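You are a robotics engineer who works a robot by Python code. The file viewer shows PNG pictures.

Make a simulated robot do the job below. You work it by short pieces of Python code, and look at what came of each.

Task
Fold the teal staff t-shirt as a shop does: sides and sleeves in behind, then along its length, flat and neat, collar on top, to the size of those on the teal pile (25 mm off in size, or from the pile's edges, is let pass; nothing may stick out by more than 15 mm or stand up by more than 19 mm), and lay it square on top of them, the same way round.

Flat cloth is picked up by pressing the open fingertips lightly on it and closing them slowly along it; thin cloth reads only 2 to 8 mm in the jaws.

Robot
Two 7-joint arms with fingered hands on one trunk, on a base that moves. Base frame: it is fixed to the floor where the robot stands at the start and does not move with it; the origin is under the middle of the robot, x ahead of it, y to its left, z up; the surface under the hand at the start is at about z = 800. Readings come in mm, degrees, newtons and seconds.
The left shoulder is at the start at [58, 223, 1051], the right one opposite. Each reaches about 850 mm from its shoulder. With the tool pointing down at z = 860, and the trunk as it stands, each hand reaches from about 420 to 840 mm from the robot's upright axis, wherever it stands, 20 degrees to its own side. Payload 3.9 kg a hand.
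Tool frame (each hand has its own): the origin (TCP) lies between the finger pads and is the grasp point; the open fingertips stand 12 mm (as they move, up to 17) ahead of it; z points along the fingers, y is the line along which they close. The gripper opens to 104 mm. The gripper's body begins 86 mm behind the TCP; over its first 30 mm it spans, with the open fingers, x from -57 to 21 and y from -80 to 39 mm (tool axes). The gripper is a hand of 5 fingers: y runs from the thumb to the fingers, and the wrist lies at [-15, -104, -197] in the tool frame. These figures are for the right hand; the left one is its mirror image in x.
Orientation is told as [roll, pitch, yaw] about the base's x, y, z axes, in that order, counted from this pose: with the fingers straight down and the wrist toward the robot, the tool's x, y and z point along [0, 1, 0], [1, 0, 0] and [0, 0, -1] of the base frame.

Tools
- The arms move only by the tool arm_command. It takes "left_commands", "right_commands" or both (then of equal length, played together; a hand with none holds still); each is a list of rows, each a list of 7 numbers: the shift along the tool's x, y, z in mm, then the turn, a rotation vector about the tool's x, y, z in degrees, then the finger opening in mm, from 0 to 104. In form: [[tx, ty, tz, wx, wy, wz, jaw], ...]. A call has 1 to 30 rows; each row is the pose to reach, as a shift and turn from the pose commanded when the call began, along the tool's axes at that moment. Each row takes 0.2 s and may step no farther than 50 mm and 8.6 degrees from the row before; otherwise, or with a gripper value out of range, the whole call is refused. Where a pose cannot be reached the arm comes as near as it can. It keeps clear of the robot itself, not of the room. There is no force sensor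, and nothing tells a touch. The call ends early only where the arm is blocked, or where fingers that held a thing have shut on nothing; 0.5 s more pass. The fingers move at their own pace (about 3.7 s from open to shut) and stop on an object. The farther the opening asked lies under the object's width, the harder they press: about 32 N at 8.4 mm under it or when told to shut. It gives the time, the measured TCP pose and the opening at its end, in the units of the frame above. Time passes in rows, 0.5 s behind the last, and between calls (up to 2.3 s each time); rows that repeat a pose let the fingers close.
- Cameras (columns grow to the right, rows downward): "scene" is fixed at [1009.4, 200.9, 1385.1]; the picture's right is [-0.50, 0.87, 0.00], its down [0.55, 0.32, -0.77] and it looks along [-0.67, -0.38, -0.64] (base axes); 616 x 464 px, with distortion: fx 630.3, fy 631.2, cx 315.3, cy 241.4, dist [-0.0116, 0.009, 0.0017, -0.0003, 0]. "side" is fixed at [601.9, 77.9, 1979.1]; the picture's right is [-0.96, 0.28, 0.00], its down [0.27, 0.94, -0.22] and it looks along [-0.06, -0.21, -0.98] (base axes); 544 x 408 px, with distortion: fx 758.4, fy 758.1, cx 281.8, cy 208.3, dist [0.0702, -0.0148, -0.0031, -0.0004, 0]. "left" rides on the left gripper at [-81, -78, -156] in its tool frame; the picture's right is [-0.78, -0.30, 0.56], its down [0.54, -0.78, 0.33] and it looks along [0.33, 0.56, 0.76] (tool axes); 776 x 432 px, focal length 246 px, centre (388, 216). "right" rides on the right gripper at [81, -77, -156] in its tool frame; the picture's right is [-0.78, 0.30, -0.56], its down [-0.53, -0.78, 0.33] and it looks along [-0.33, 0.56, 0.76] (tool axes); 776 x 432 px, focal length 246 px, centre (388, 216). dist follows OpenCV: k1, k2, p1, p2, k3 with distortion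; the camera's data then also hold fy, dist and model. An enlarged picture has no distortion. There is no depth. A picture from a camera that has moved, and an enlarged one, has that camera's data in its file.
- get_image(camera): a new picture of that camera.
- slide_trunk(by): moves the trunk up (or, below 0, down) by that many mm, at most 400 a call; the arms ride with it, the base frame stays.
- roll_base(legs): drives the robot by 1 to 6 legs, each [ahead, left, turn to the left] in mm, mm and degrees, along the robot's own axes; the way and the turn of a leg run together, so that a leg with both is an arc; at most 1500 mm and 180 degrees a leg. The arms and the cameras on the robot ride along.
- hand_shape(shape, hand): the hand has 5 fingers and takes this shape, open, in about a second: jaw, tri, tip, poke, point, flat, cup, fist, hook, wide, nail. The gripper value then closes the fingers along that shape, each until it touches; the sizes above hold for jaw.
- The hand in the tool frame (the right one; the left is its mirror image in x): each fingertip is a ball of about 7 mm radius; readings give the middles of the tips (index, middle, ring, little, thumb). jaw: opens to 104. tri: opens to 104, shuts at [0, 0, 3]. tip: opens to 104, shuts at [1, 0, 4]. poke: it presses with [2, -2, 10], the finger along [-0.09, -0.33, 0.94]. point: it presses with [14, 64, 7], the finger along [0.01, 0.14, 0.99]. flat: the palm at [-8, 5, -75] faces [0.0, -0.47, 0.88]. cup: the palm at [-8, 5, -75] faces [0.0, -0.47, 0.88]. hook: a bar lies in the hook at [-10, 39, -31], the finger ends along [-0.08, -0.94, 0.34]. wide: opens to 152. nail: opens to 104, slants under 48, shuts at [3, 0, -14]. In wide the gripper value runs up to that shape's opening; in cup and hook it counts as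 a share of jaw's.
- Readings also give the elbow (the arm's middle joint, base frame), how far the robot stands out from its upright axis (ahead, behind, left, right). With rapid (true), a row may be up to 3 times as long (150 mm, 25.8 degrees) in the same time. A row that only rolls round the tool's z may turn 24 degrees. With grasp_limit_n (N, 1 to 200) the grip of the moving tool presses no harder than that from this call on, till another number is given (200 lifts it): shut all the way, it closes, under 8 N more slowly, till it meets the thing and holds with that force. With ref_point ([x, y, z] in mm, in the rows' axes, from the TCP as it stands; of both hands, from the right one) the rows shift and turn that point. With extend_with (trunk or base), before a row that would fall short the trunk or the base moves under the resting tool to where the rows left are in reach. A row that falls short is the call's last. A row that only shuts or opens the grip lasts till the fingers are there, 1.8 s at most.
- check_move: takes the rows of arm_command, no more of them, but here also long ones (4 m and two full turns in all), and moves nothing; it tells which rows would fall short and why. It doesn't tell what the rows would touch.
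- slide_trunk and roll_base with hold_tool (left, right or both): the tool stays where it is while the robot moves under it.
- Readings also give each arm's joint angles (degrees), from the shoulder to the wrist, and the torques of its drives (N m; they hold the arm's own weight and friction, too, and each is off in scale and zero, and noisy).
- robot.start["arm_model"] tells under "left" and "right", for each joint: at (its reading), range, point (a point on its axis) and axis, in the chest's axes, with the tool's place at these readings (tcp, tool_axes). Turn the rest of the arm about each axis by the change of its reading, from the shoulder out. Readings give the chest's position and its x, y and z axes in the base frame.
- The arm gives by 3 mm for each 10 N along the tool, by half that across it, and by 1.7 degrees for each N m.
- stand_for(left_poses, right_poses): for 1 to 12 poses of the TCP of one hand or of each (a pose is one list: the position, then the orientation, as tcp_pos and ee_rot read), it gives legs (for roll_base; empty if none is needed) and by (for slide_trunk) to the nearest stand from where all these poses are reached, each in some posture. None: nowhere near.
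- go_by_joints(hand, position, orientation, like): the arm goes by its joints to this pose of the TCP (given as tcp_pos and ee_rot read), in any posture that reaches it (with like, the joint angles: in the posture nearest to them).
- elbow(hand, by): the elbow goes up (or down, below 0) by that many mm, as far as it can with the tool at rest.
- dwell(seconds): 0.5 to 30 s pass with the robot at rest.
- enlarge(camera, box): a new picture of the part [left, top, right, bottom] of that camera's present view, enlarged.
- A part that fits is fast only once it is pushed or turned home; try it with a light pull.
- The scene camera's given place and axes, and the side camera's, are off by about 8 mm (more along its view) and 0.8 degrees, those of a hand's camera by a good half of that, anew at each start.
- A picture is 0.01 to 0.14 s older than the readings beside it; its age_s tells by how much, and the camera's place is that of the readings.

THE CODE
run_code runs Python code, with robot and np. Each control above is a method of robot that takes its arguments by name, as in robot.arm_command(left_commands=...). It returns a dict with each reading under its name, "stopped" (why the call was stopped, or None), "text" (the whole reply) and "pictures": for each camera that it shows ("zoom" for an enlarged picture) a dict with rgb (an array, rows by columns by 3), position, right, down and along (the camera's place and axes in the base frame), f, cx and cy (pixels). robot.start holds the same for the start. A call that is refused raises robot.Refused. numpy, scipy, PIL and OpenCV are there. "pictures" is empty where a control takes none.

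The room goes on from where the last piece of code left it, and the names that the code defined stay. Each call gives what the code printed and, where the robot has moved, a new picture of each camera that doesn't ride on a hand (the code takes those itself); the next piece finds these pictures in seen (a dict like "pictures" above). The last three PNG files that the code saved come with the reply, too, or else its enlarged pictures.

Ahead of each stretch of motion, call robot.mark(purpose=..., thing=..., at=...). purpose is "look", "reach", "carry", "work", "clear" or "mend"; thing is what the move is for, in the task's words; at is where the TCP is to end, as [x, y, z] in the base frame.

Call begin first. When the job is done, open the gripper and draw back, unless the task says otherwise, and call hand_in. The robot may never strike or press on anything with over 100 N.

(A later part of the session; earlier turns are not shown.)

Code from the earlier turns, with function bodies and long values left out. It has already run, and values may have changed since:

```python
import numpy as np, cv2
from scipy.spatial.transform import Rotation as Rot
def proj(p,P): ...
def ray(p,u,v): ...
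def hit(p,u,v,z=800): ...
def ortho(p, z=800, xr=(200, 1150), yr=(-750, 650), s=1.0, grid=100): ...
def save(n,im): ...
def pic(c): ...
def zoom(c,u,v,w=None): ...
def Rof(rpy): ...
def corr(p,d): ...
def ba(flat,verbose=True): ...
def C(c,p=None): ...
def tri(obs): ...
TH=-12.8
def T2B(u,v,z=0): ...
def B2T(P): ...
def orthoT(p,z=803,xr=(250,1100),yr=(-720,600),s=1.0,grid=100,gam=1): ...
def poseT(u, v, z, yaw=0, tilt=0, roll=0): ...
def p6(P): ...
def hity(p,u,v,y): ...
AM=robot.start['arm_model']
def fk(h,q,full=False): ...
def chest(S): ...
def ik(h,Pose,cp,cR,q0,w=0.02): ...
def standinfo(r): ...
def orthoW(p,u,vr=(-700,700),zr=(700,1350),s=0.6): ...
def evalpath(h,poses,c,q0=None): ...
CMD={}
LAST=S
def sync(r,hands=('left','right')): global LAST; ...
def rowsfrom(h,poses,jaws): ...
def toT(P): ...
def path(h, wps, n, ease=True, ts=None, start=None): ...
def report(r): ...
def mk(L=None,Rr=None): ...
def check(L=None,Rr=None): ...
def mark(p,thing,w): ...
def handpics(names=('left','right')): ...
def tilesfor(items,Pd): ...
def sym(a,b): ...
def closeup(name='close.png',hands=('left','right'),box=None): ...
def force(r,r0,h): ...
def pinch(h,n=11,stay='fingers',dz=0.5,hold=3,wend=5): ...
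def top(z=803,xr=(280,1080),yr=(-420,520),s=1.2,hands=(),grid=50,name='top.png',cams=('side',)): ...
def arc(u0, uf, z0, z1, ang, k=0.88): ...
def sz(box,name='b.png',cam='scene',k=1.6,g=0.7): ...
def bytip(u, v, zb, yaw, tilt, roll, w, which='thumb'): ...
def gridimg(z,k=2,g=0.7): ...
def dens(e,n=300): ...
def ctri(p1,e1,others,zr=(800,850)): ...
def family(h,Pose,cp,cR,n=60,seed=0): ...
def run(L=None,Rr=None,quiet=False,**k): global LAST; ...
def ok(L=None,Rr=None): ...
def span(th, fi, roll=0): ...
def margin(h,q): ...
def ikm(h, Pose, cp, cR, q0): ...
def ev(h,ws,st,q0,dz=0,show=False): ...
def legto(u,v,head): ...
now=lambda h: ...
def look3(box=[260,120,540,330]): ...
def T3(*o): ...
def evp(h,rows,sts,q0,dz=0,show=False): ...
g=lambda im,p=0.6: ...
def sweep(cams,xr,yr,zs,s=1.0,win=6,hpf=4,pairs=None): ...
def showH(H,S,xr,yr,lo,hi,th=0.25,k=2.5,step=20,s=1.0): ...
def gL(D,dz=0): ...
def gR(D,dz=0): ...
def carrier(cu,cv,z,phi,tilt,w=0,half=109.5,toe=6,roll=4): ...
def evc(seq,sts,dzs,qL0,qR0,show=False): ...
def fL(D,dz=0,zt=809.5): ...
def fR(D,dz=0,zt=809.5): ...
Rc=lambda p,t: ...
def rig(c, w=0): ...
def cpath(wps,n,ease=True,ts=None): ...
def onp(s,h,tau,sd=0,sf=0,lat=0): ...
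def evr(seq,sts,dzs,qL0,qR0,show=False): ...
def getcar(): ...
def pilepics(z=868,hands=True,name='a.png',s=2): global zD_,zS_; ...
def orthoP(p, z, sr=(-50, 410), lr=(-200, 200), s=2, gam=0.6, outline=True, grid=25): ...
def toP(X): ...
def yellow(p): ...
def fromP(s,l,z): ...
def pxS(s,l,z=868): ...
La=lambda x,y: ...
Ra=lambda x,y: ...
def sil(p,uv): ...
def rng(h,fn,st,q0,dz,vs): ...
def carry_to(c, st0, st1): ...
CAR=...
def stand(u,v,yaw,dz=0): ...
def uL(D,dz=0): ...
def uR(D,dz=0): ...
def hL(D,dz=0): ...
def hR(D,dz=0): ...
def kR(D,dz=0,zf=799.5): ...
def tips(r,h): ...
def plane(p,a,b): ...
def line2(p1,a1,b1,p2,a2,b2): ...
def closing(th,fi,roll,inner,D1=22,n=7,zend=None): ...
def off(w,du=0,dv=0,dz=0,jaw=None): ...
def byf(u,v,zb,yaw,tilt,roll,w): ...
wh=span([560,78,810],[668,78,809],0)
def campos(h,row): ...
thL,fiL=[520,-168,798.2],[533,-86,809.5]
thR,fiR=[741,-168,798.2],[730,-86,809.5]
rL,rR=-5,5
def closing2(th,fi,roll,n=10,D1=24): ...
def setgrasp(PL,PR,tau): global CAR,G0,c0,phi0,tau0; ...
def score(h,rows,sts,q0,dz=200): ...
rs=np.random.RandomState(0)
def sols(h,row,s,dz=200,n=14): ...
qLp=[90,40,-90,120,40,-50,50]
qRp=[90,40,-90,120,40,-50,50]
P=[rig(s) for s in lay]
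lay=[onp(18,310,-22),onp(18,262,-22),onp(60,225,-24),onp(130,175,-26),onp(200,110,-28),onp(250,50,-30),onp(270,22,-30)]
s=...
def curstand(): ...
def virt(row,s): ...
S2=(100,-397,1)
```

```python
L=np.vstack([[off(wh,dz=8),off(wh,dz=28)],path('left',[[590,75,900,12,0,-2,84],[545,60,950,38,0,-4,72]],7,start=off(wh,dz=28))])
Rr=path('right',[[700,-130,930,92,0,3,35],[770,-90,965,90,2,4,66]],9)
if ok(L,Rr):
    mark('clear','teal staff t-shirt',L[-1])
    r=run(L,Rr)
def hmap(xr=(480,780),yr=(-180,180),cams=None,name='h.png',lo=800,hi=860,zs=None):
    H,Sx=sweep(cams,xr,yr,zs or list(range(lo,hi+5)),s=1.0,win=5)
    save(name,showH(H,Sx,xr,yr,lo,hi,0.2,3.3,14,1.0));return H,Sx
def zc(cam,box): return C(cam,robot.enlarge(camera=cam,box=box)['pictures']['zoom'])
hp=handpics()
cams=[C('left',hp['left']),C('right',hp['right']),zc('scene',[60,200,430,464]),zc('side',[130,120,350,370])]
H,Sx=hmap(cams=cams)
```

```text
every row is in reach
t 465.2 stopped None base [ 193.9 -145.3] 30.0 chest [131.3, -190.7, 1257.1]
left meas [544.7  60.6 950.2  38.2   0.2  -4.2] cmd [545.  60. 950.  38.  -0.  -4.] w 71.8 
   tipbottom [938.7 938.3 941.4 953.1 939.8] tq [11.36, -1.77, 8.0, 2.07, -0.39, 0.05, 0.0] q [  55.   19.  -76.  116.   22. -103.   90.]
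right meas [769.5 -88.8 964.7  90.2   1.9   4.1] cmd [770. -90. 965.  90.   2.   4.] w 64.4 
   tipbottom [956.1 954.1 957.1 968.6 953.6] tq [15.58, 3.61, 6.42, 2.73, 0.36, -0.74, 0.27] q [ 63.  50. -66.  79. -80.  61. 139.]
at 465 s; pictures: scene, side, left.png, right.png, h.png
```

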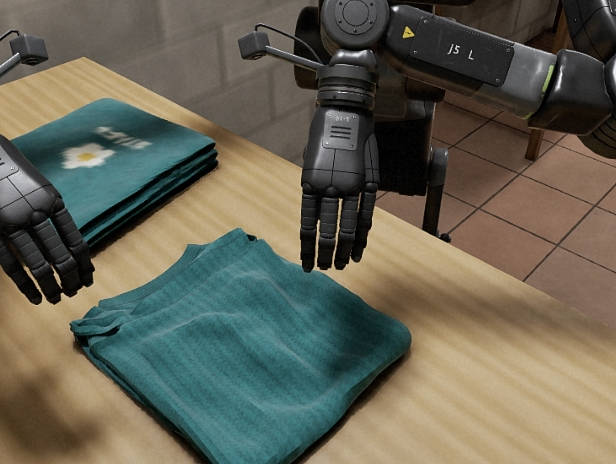

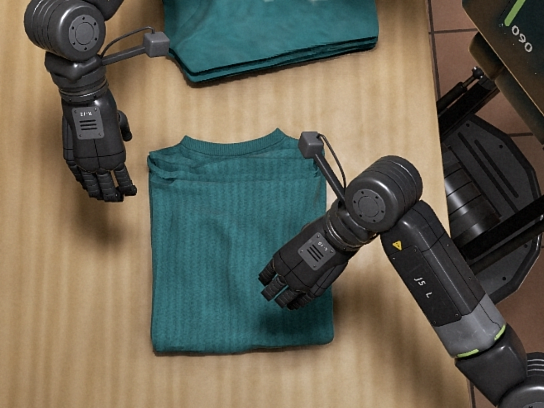

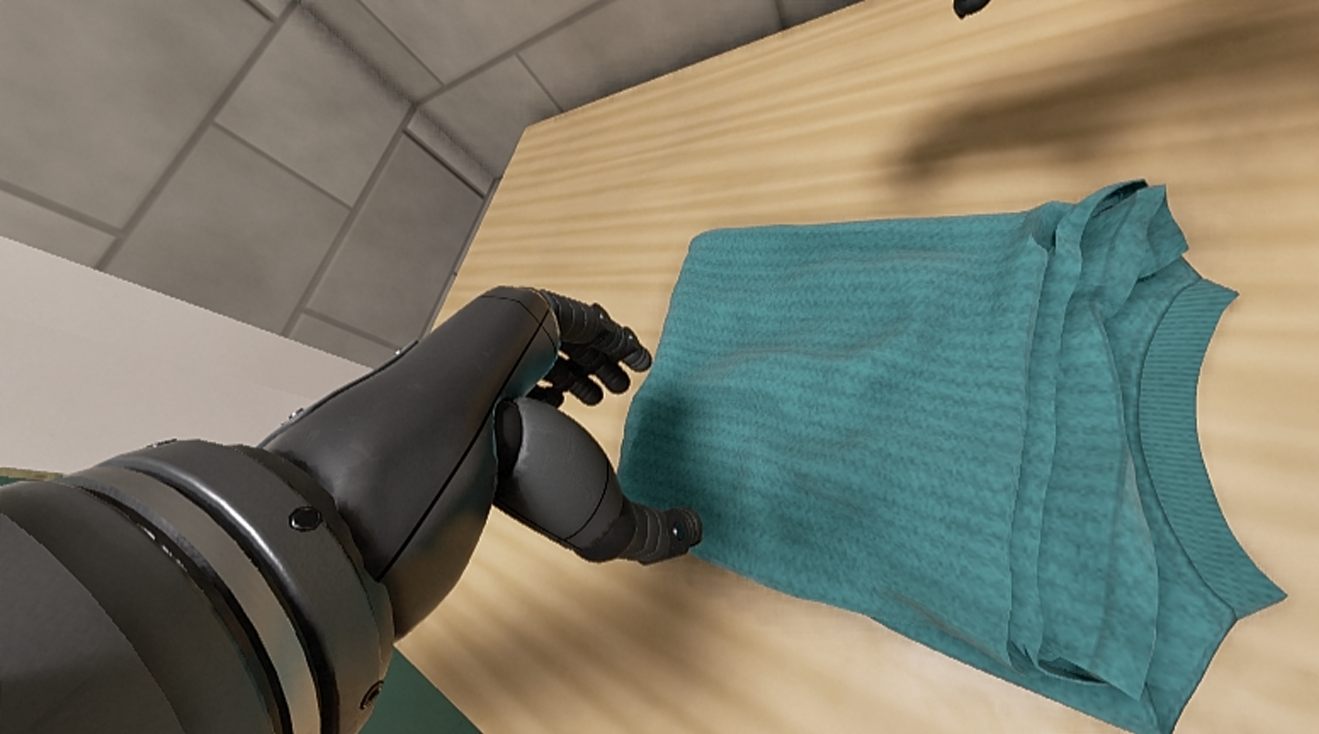

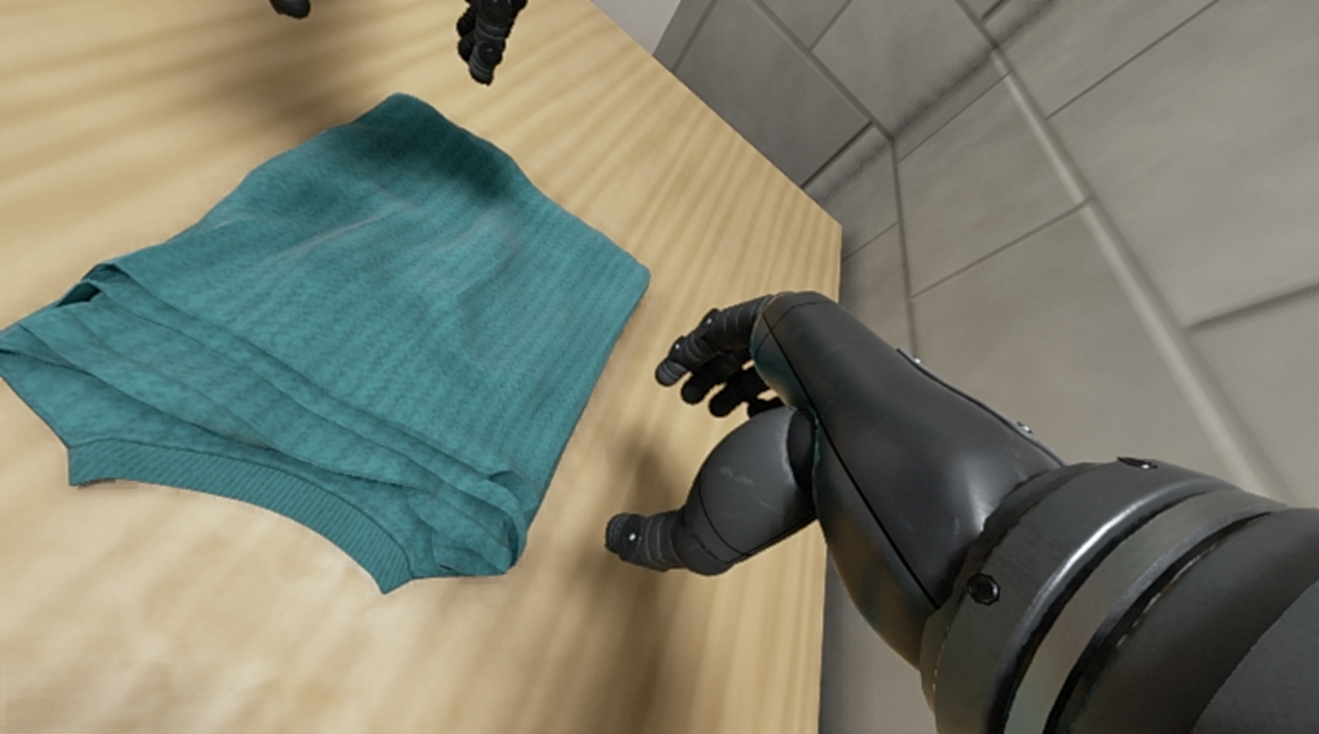

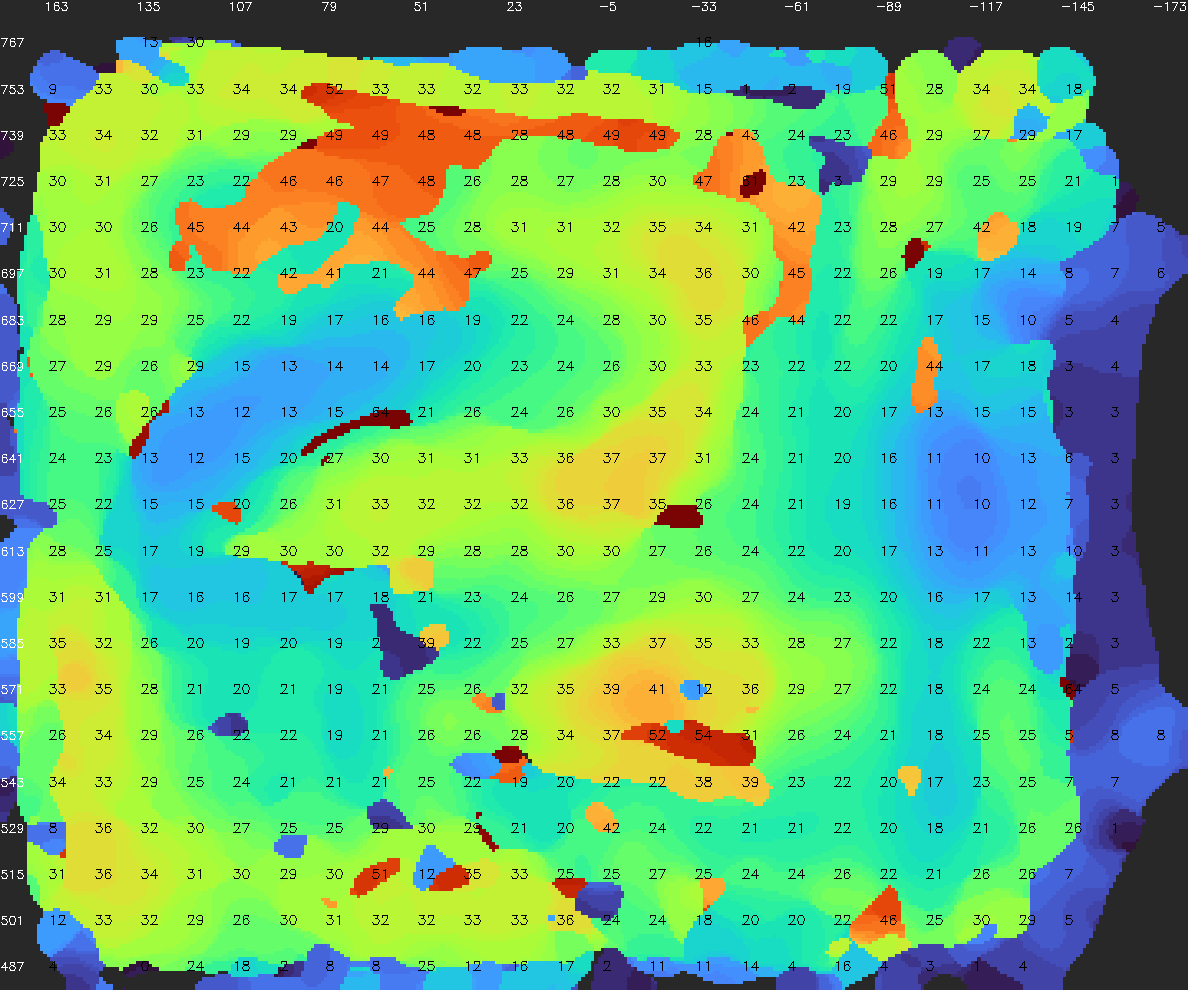

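```python
S1=(170,-315,38)
hR=virt([736,-127,965,97,6,4,68],S1);print(np.round(hR,1))
```

```text
[780.6 -38.  965.   89.    6.    4.   68. ]
at 465 s; pictures: none, as the robot has not moved
```

```python
pp=p6(poseT(*hR[:6]))
mark('reach','teal staff t-shirt',hR)
r=robot.go_by_joints(hand='right',position=pp[:3],orientation=pp[3:],like=[72,50,-80,78,102,-48,-40])
sync(r,('right',));report(r)
for S1 in[(170,-315,38),(170,-300,35),(180,-340,42)]:
    cT=carry_to(lay[0],S1,S2)
    seq=[[631,-125,900,90,5,0,0],[631,-127,816,90,8,0,0],list(CAR),[631,-85,900,90,5,0,0],[625,-75,1030,88,-10,0,0],[600,-75,1130,80,-18,0,0],[540,-85,1160,62,-20,0,0],cT]
    PL=[virt(rig(c)[0],S1) for c in seq]+[virt(rig(c)[0],S2) for c in lay]
    PR=[virt(rig(c)[1],S1) for c in seq]+[virt(rig(c)[1],S2) for c in lay]
    print(S1,np.round(cT));ok(np.array(PL),np.array(PR))
```

```text
t 470.1 stopped None base [ 193.9 -145.3] 30.0 chest [131.2, -190.4, 1257.5]
left meas [544.6  60.2 950.1  38.1   0.1  -4.1] cmd [545.  60. 950.  38.  -0.  -4.] w 72.2 
   tipbottom [939.8 938.1 941.3 953.  940. ] tq [11.1, -1.41, 8.13, 2.5, -0.43, 0.02, 0.05] q [  55.   19.  -76.  116.   22. -102.   89.]
right meas [780.2 -37.2 964.8  88.9   5.9   4. ] cmd [780.2 -37.2 964.8  88.9   5.9   4. ] w 66.6 
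   tipbottom [959.  957.1 960.1 971.7 950.5] tq [17.28, 2.65, 6.27, 2.61, 0.45, 0.58, 0.28] q [ 68.  44. -73.  73. 105. -54. -42.]
(170, -315, 38) [ 445. -157. 1159.   44.  -22.    0.    0.]
every row is in reach
(170, -300, 35) [ 453. -156. 1159.   41.  -22.    0.    0.]
every row is in reach
(180, -340, 42) [ 443. -163. 1159.   48.  -22.    0.    0.]
every row is in reach
at 470 s; pictures: scene, side
```

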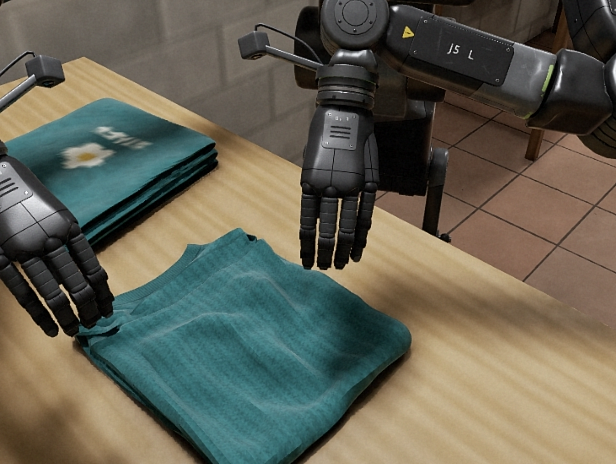

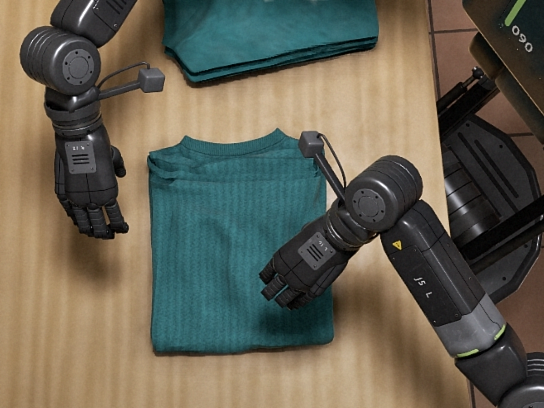

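```python
S1=(170,-315,38)
mark('reach','teal staff t-shirt',[631,-127,816])
r=robot.roll_base(legs=[legto(*S1)]);sync(r);report(r)
wL,wR=span(thL,fiL,rL),span(thR,fiR,rR)
L=path('left',[[505,-105,915,66,4,-5,70],off(wL,dz=48)],9,ease=False)
Rr=path('right',[off(wR,dz=48)],9)
print(np.abs(np.diff(np.vstack([[*toT(CMD['left']),70],L]),axis=0)).max(0).round(1))
if ok(L,Rr): r=run(L,Rr);print(B2T(r['left_elbow']),B2T(r['right_elbow']))
hp=handpics()
pl,pr=C('left',hp['left']),C('right',hp['right'])
save('o.png',np.hstack([orthoT(p,806,(470,790),(-200,-40),3,20,0.7) for p in (pl,pr)]))
```

```text
t 472.1 stopped None base [ 170.5 -308.7] 37.8 chest [73.2, -355.3, 1257.5]
left meas [490.5 -63.4 950.5  46.1   0.2  -4. ] cmd [490.5 -63.4 950.5  46.1   0.2  -4. ] w 72.2 
   tipbottom [940.3 938.6 941.8 953.6 940.3] tq [11.29, -1.48, 8.23, 2.02, -0.46, 0.18, 0.0] q [  55.   19.  -76.  116.   22. -103.   89.]
right meas [ 737.7 -127.3  965.1   96.9    5.9    3.9] cmd [ 737.7 -127.3  965.1   96.9    5.9    3.9] w 66.6 
   tipbottom [959.3 957.4 960.5 972.1 950.8] tq [16.76, 1.15, 6.62, 2.28, 0.59, 0.44, 0.16] q [ 68.  44. -73.  73. 105. -54. -42.]
[ 5.6 10.4 14.1  4.6  1.   0.3  1.5]
every row is in reach
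t 474.8 stopped None base [ 170.5 -308.8] 37.8 chest [73.7, -355.1, 1257.0]
left meas [ 526.5 -126.9  862.2   80.9    8.1   -4.9] cmd [ 526.2 -127.4  862.2   81.     8.2   -5. ] w 69.8 
   tipbottom [857.3 856.4 858.7 869.9 846.6] tq [10.69, -5.52, 7.29, 2.39, -0.41, -0.66, 0.06] q [  55.   -6.  -94.   84.   18. -115.  130.]
right meas [ 736.8 -127.1  862.7   97.8    8.1    4.9] cmd [ 735.8 -127.4  862.2   97.6    8.3    5. ] w 68.6 
   tipbottom [857.7 856.7 859.  870.1 846.7] tq [17.39, 2.5, 5.92, 2.72, 0.67, 0.19, 0.18] q [ 57.  38. -70.  61. 110. -50. -58.]
[ 285.97890761  -12.96396558 1069.        ] [ 612.87881179 -490.40448821 1118.        ]
at 475 s; pictures: scene, side, left.png, right.png, o.png
```

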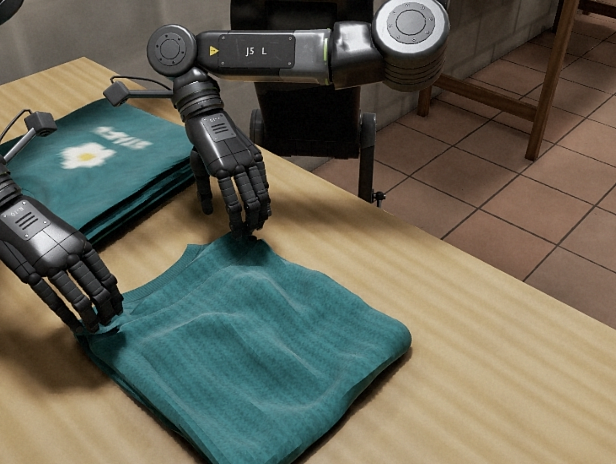

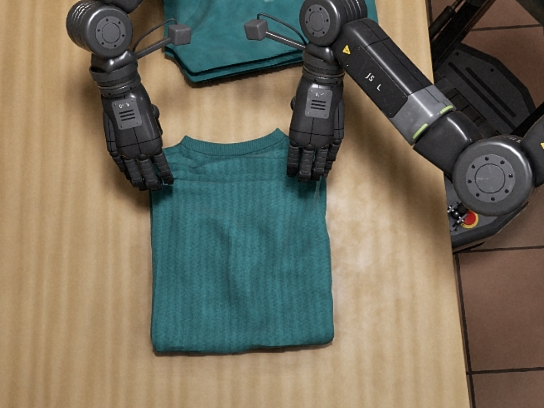

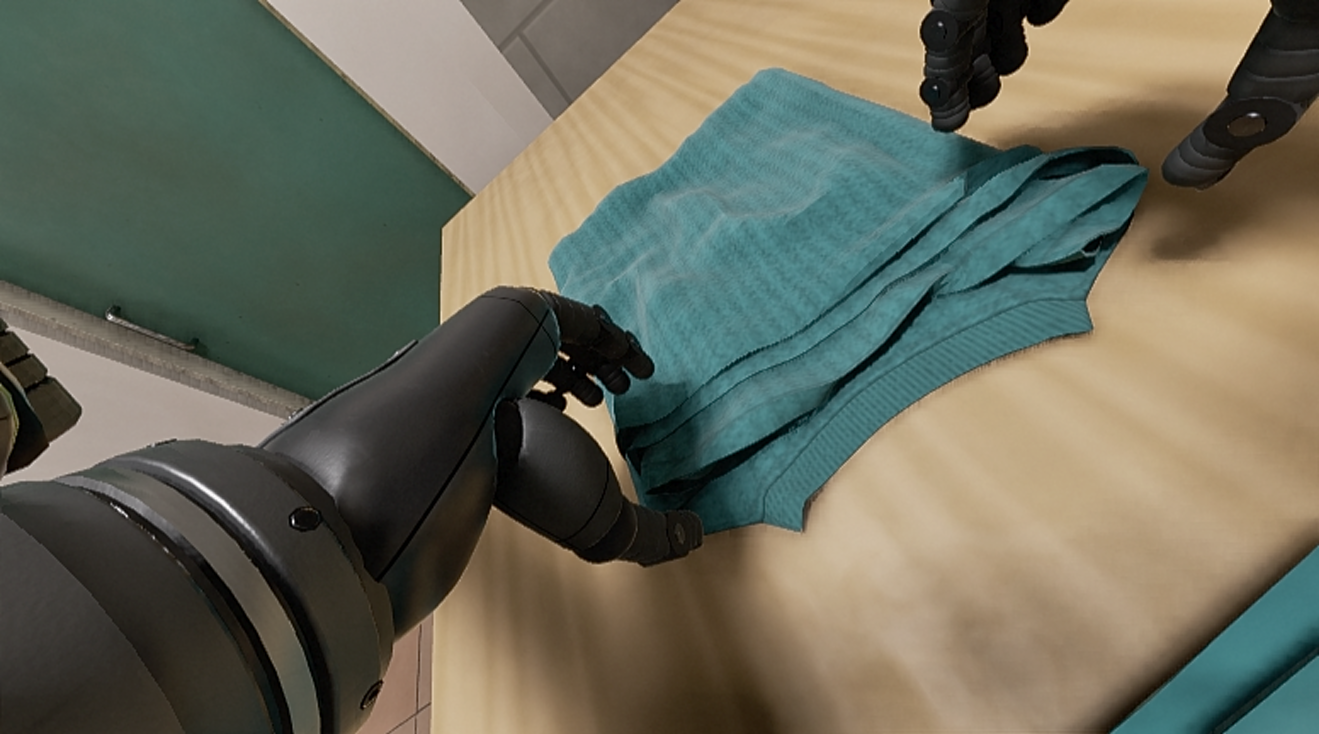

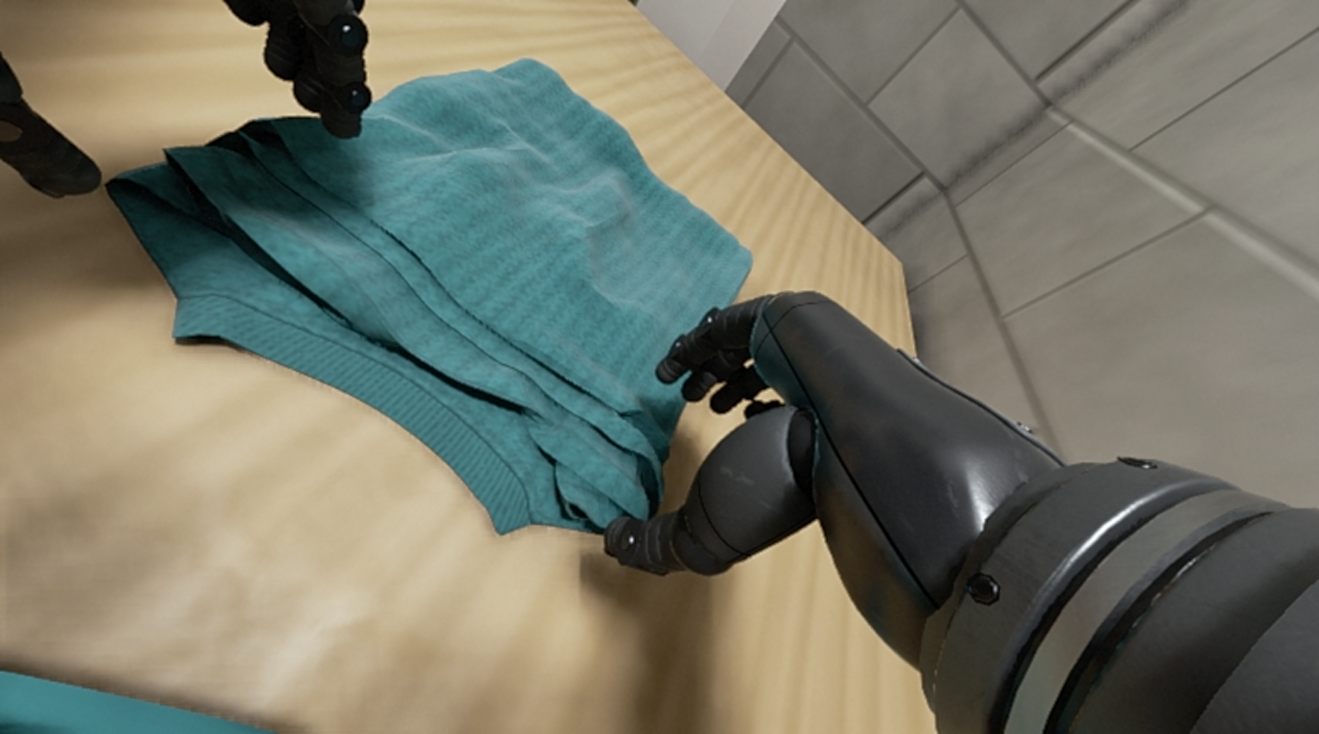

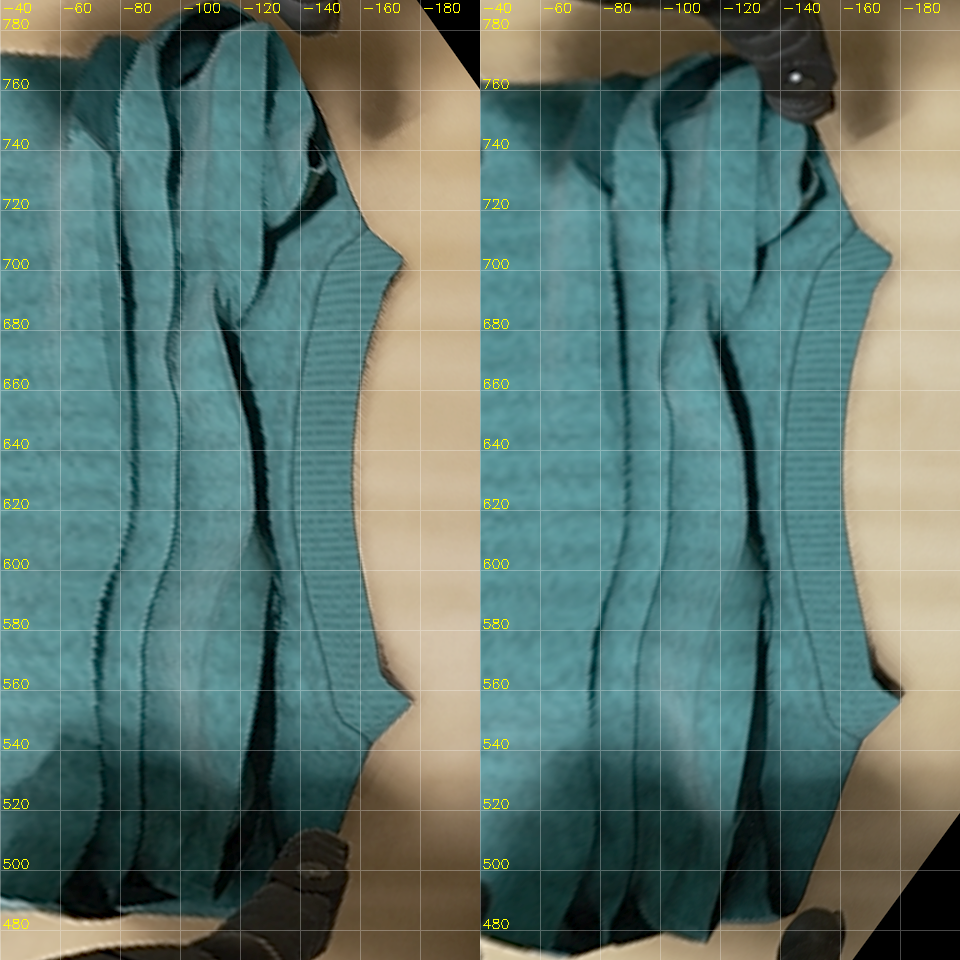

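```python
thL,fiL=[519,-170,798.2],[532,-83,809.5]
thR,fiR=[740,-168,798.2],[729,-85,809.5]
wL,wR=span(thL,fiL,rL),span(thR,fiR,rR)
L=np.array([off(wL,dz=26),off(wL,dz=10),off(wL,dz=2),wL]+closing2(thL,fiL,rL,12))
Rr=np.array([off(wR,dz=26),off(wR,dz=10),off(wR,dz=2),wR]+closing2(thR,fiR,rR,12))
if ok(L,Rr): r=run(L,Rr)
closeup('close.png')
hp=handpics()
```

```text
every row is in reach
t 479.5 stopped None base [ 170.4 -308.7] 37.8 chest [72.7, -355.5, 1257.2]
left meas [529.6 -96.4 818.3  81.4  17.4  -5. ] cmd [529.8 -95.7 815.3  81.5  17.4  -5. ] w 14.0 
   tipbottom [812.3 810.6 811.5 822.7 808.3] tq [8.85, -4.48, 4.84, 1.87, 0.06, -0.2, -0.05] q [  47.   -7.  -94.   74.    2. -112.  126.]
right meas [731.3 -97.1 816.7  97.3  17.2   4.8] cmd [731.  -97.7 815.3  97.5  17.4   5. ] w 16.9 
   tipbottom [810.4 810.  809.1 821.7 807.8] tq [16.02, 3.0, 4.07, 3.43, 0.49, 0.03, 0.18] q [ 50.  30. -60.  48. 117. -48. -77.]
at 480 s; pictures: scene, side, close.png, left.png, right.png
```

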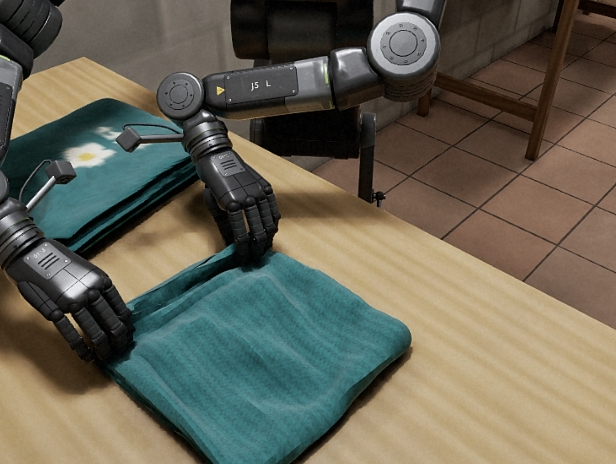

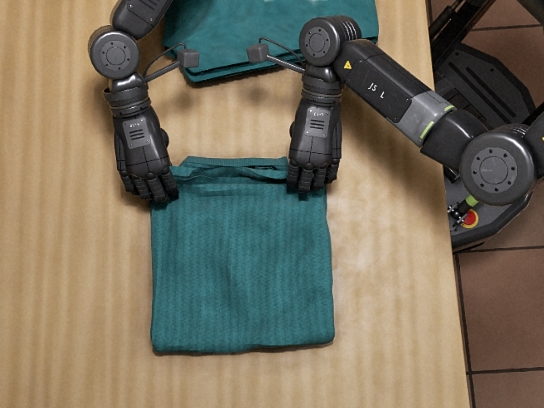

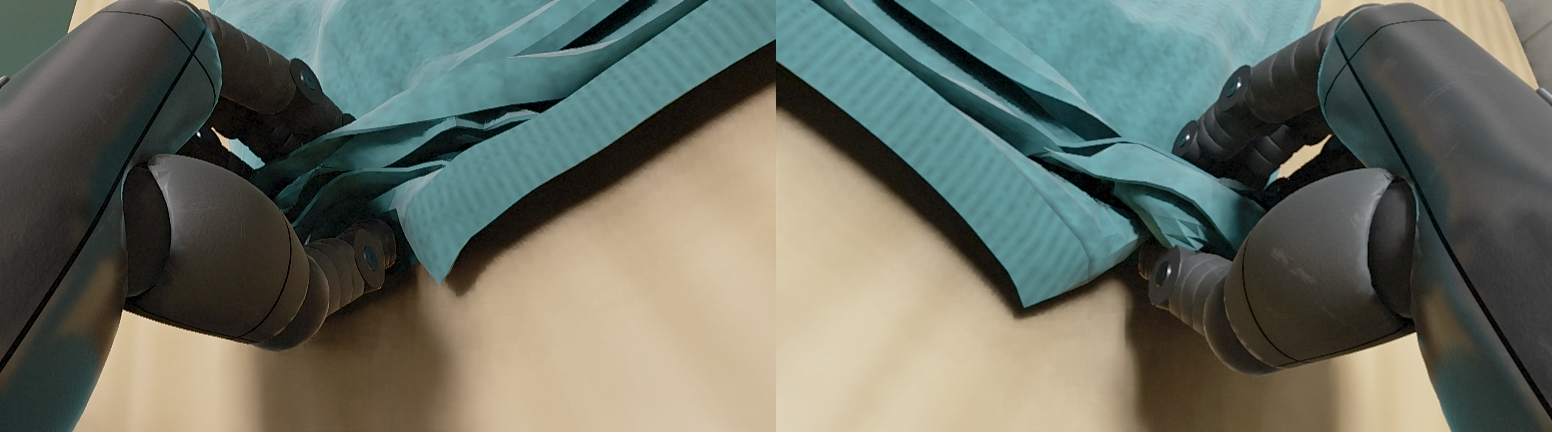

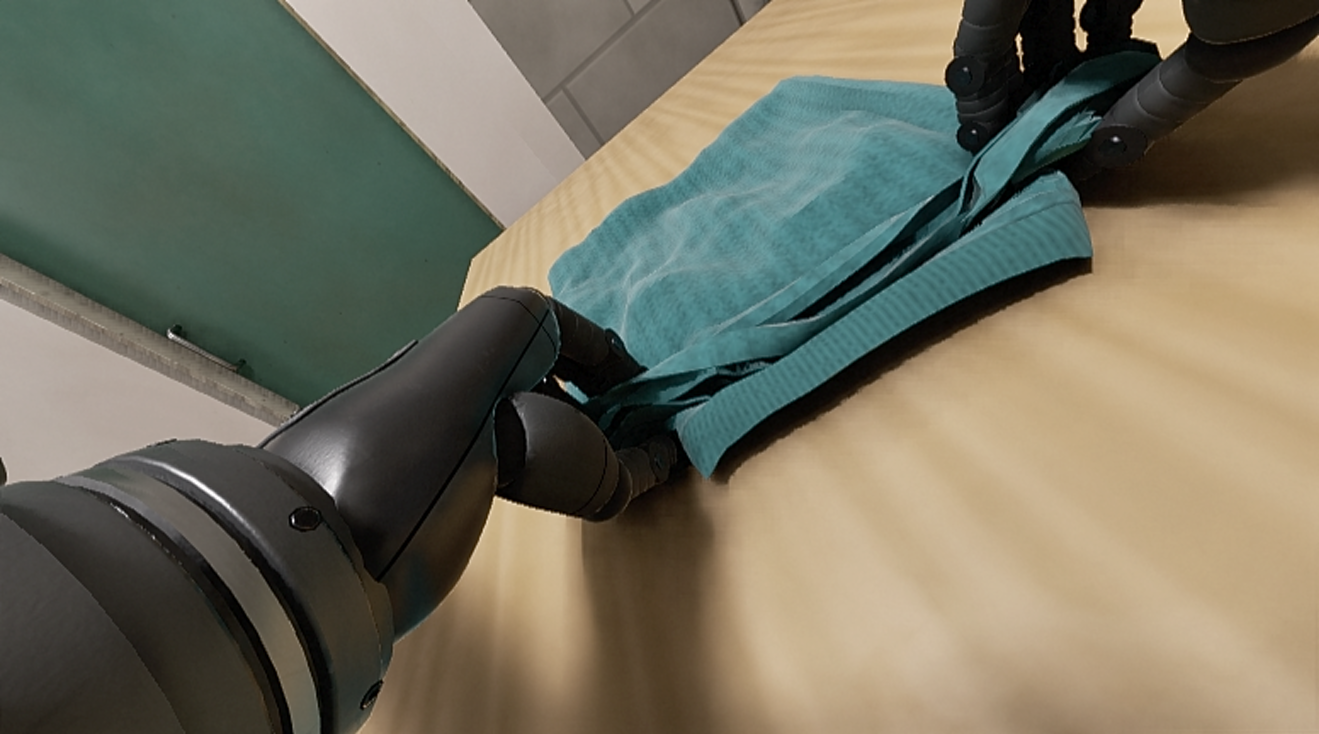

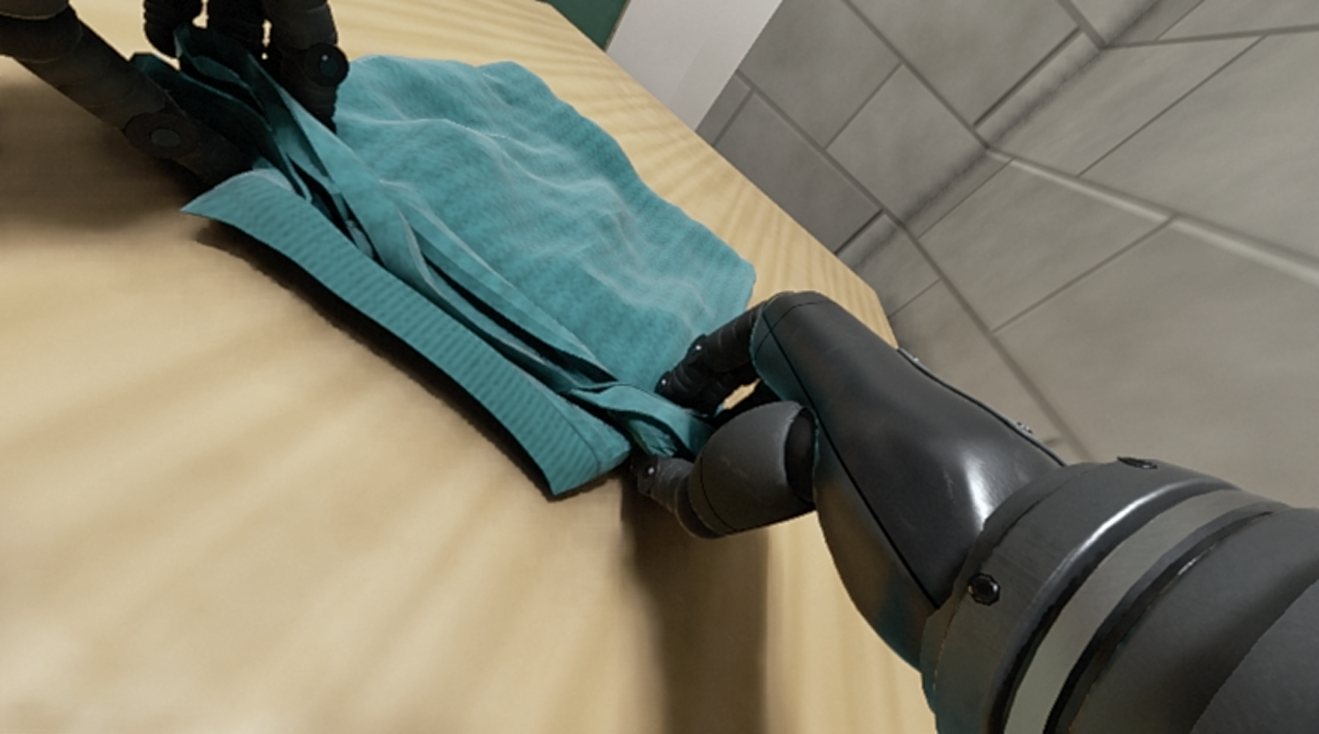

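```python
setgrasp(CMD['left'],CMD['right'],17);print(np.round(CAR,1))
L,Rr,Cc=cpath([[630,-94,840,CAR[3],15,0,0],[630,-82,905,CAR[3],6,0,0]],7)
if ok(L,Rr):
    robot.mark(purpose='carry',thing='teal staff t-shirt',at=[float(x) for x in T2B(*lay[-1][:3])])
    r=run(L,Rr);CAR=Cc[-1]
closeup('close.png')
hp=handpics()
```

```text
[630.4 -96.7 815.3  89.4  17.    0.    0. ]
every row is in reach
t 481.7 stopped None base [ 170.5 -308.8] 37.8 chest [74.0, -354.2, 1257.2]
left meas [529.8 -80.2 904.6  81.5   6.5  -6.4] cmd [529.4 -81.  905.   81.8   6.5  -6.5] w 10.1 
   tipbottom [895.3 894.2 895.4 906.1 895.3] tq [11.33, -4.74, 7.91, 1.75, -0.47, -0.67, 0.05] q [  60.    1.  -90.   92.   23. -115.  128.]
right meas [731.3 -82.2 905.7  97.4   6.4   6.7] cmd [730.6 -83.  905.   97.2   6.5   6.6] w 13.9 
   tipbottom [896.9 896.  895.1 907.  897.1] tq [18.36, 1.43, 5.89, 2.63, 0.69, 0.26, 0.16] q [ 65.  33. -73.  58. 108. -53. -50.]
at 482 s; pictures: scene, side, close.png, left.png, right.png
```

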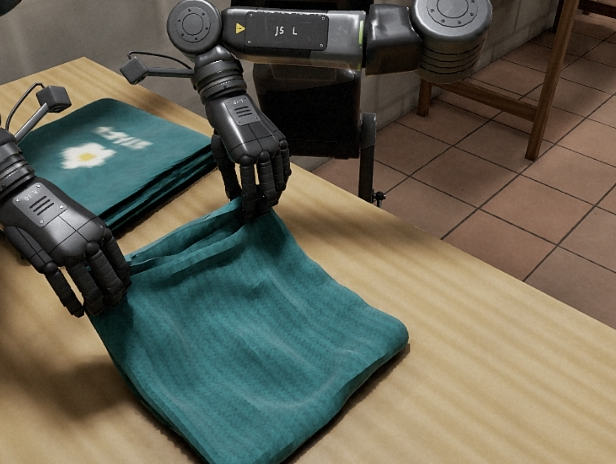

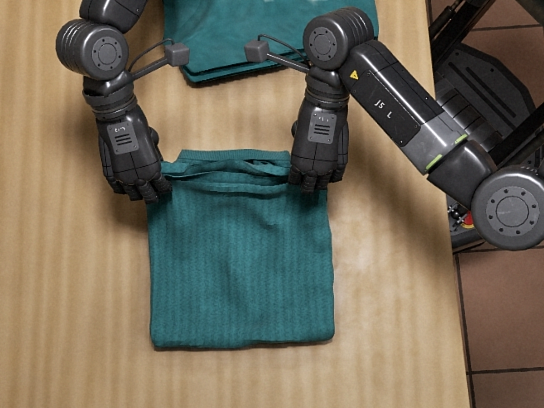

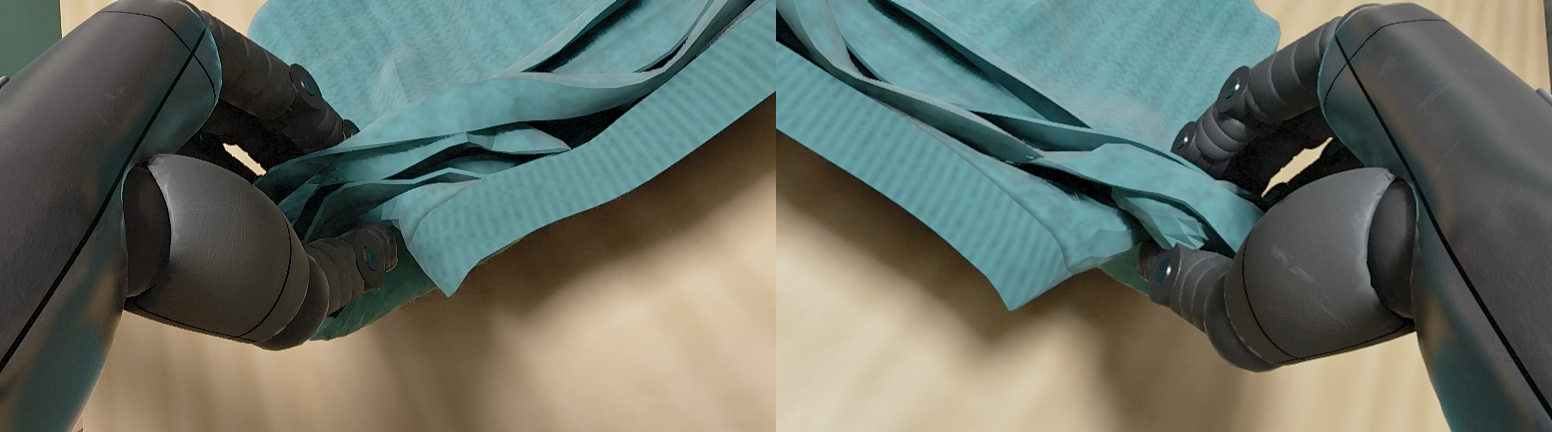

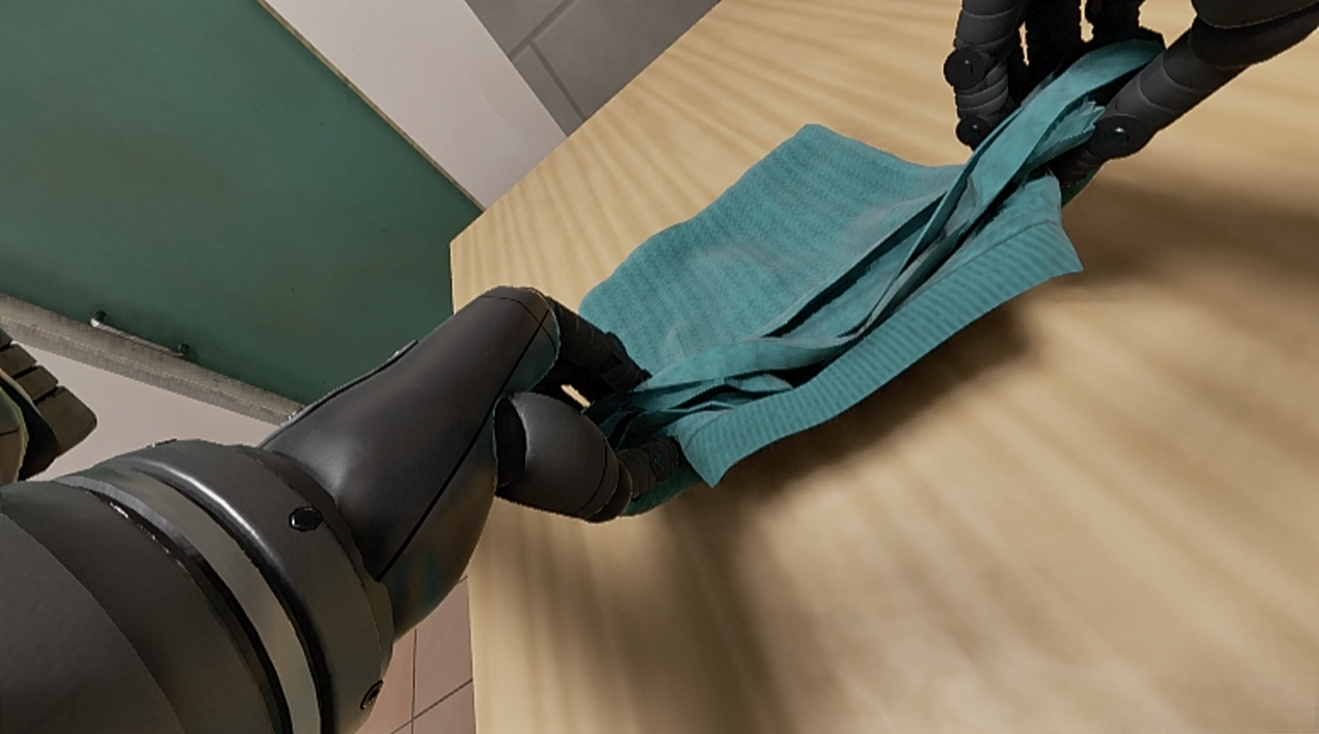

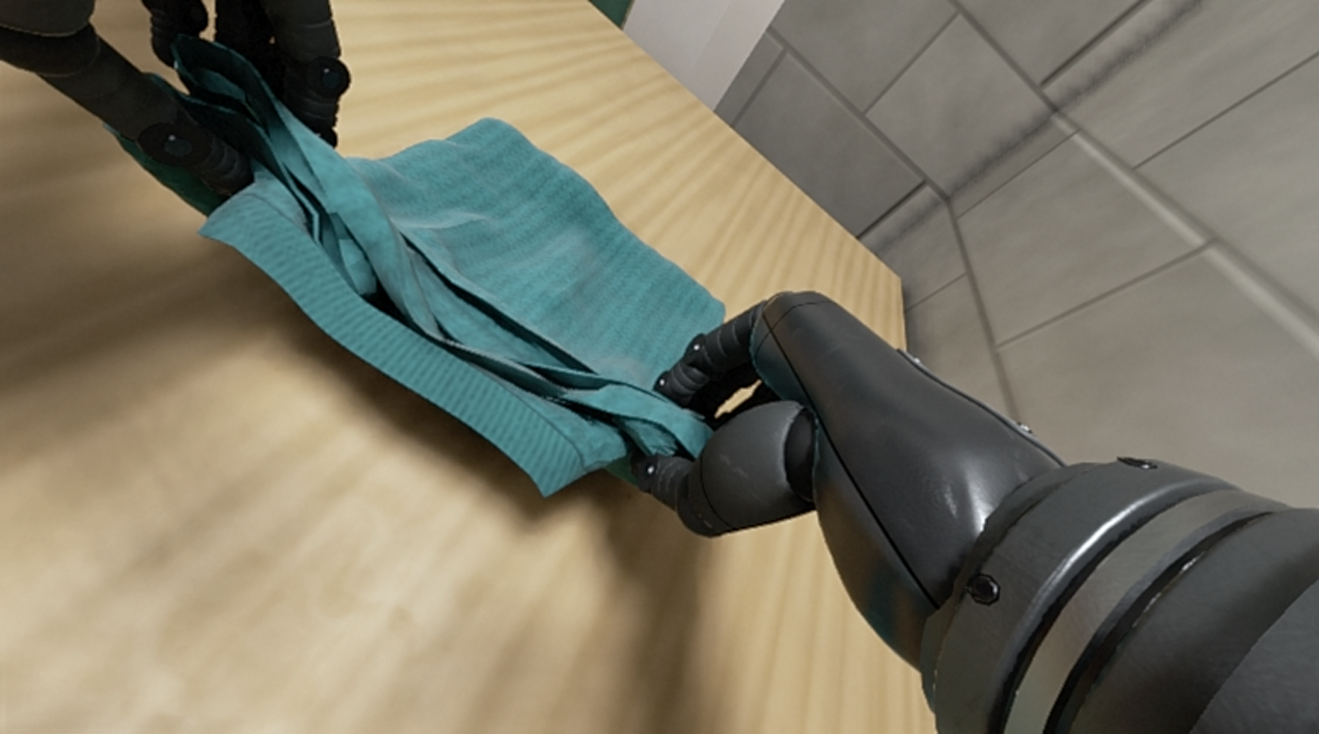

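```python
L,Rr,Cc=cpath([[629,-60,990,89,-4,0,0],[622,-45,1065,87,-12,0,0],[598,-55,1125,80,-17,0,0],[560,-80,1155,68,-20,0,0]],20)
print(np.abs(np.diff(L,axis=0)).max(0).round(1))
if ok(L,Rr):
    r=run(L,Rr);CAR=Cc[-1]
hp=handpics()
sz([0,0,616,464],'a.png','scene',1.5)
```

```text
[ 7.3  5.9 20.1  2.5  2.2  0.3  0. ]
every row is in reach
t 486.5 stopped None base [ 170.5 -308.8] 37.8 chest [73.6, -353.5, 1257.3]
left meas [ 466.2  -40.4 1154.3   59.9  -19.2  -10.1] cmd [ 466.8  -42.3 1155.    60.   -19.3  -10. ] w 10.1 
   tipbottom [1141.5 1138.1 1139.8 1149.1 1149. ] tq [12.09, 0.26, 9.42, -1.82, -0.25, 0.02, 0.05] q [  98.   28.  -77.  112.   82. -100.  109.]
right meas [ 653.7 -116.8 1155.4   76.2  -19.4   10.4] cmd [ 653.2 -117.7 1155.    76.2  -19.3   10.2] w 13.7 
   tipbottom [1143.  1139.7 1139.2 1148.8 1151.2] tq [17.31, -1.58, 6.76, -0.19, 0.19, 0.27, 0.19] q [ 99.  36. -83.  81. 101. -84.  13.]
at 488 s; pictures: scene, side, left.png, right.png, a.png
```

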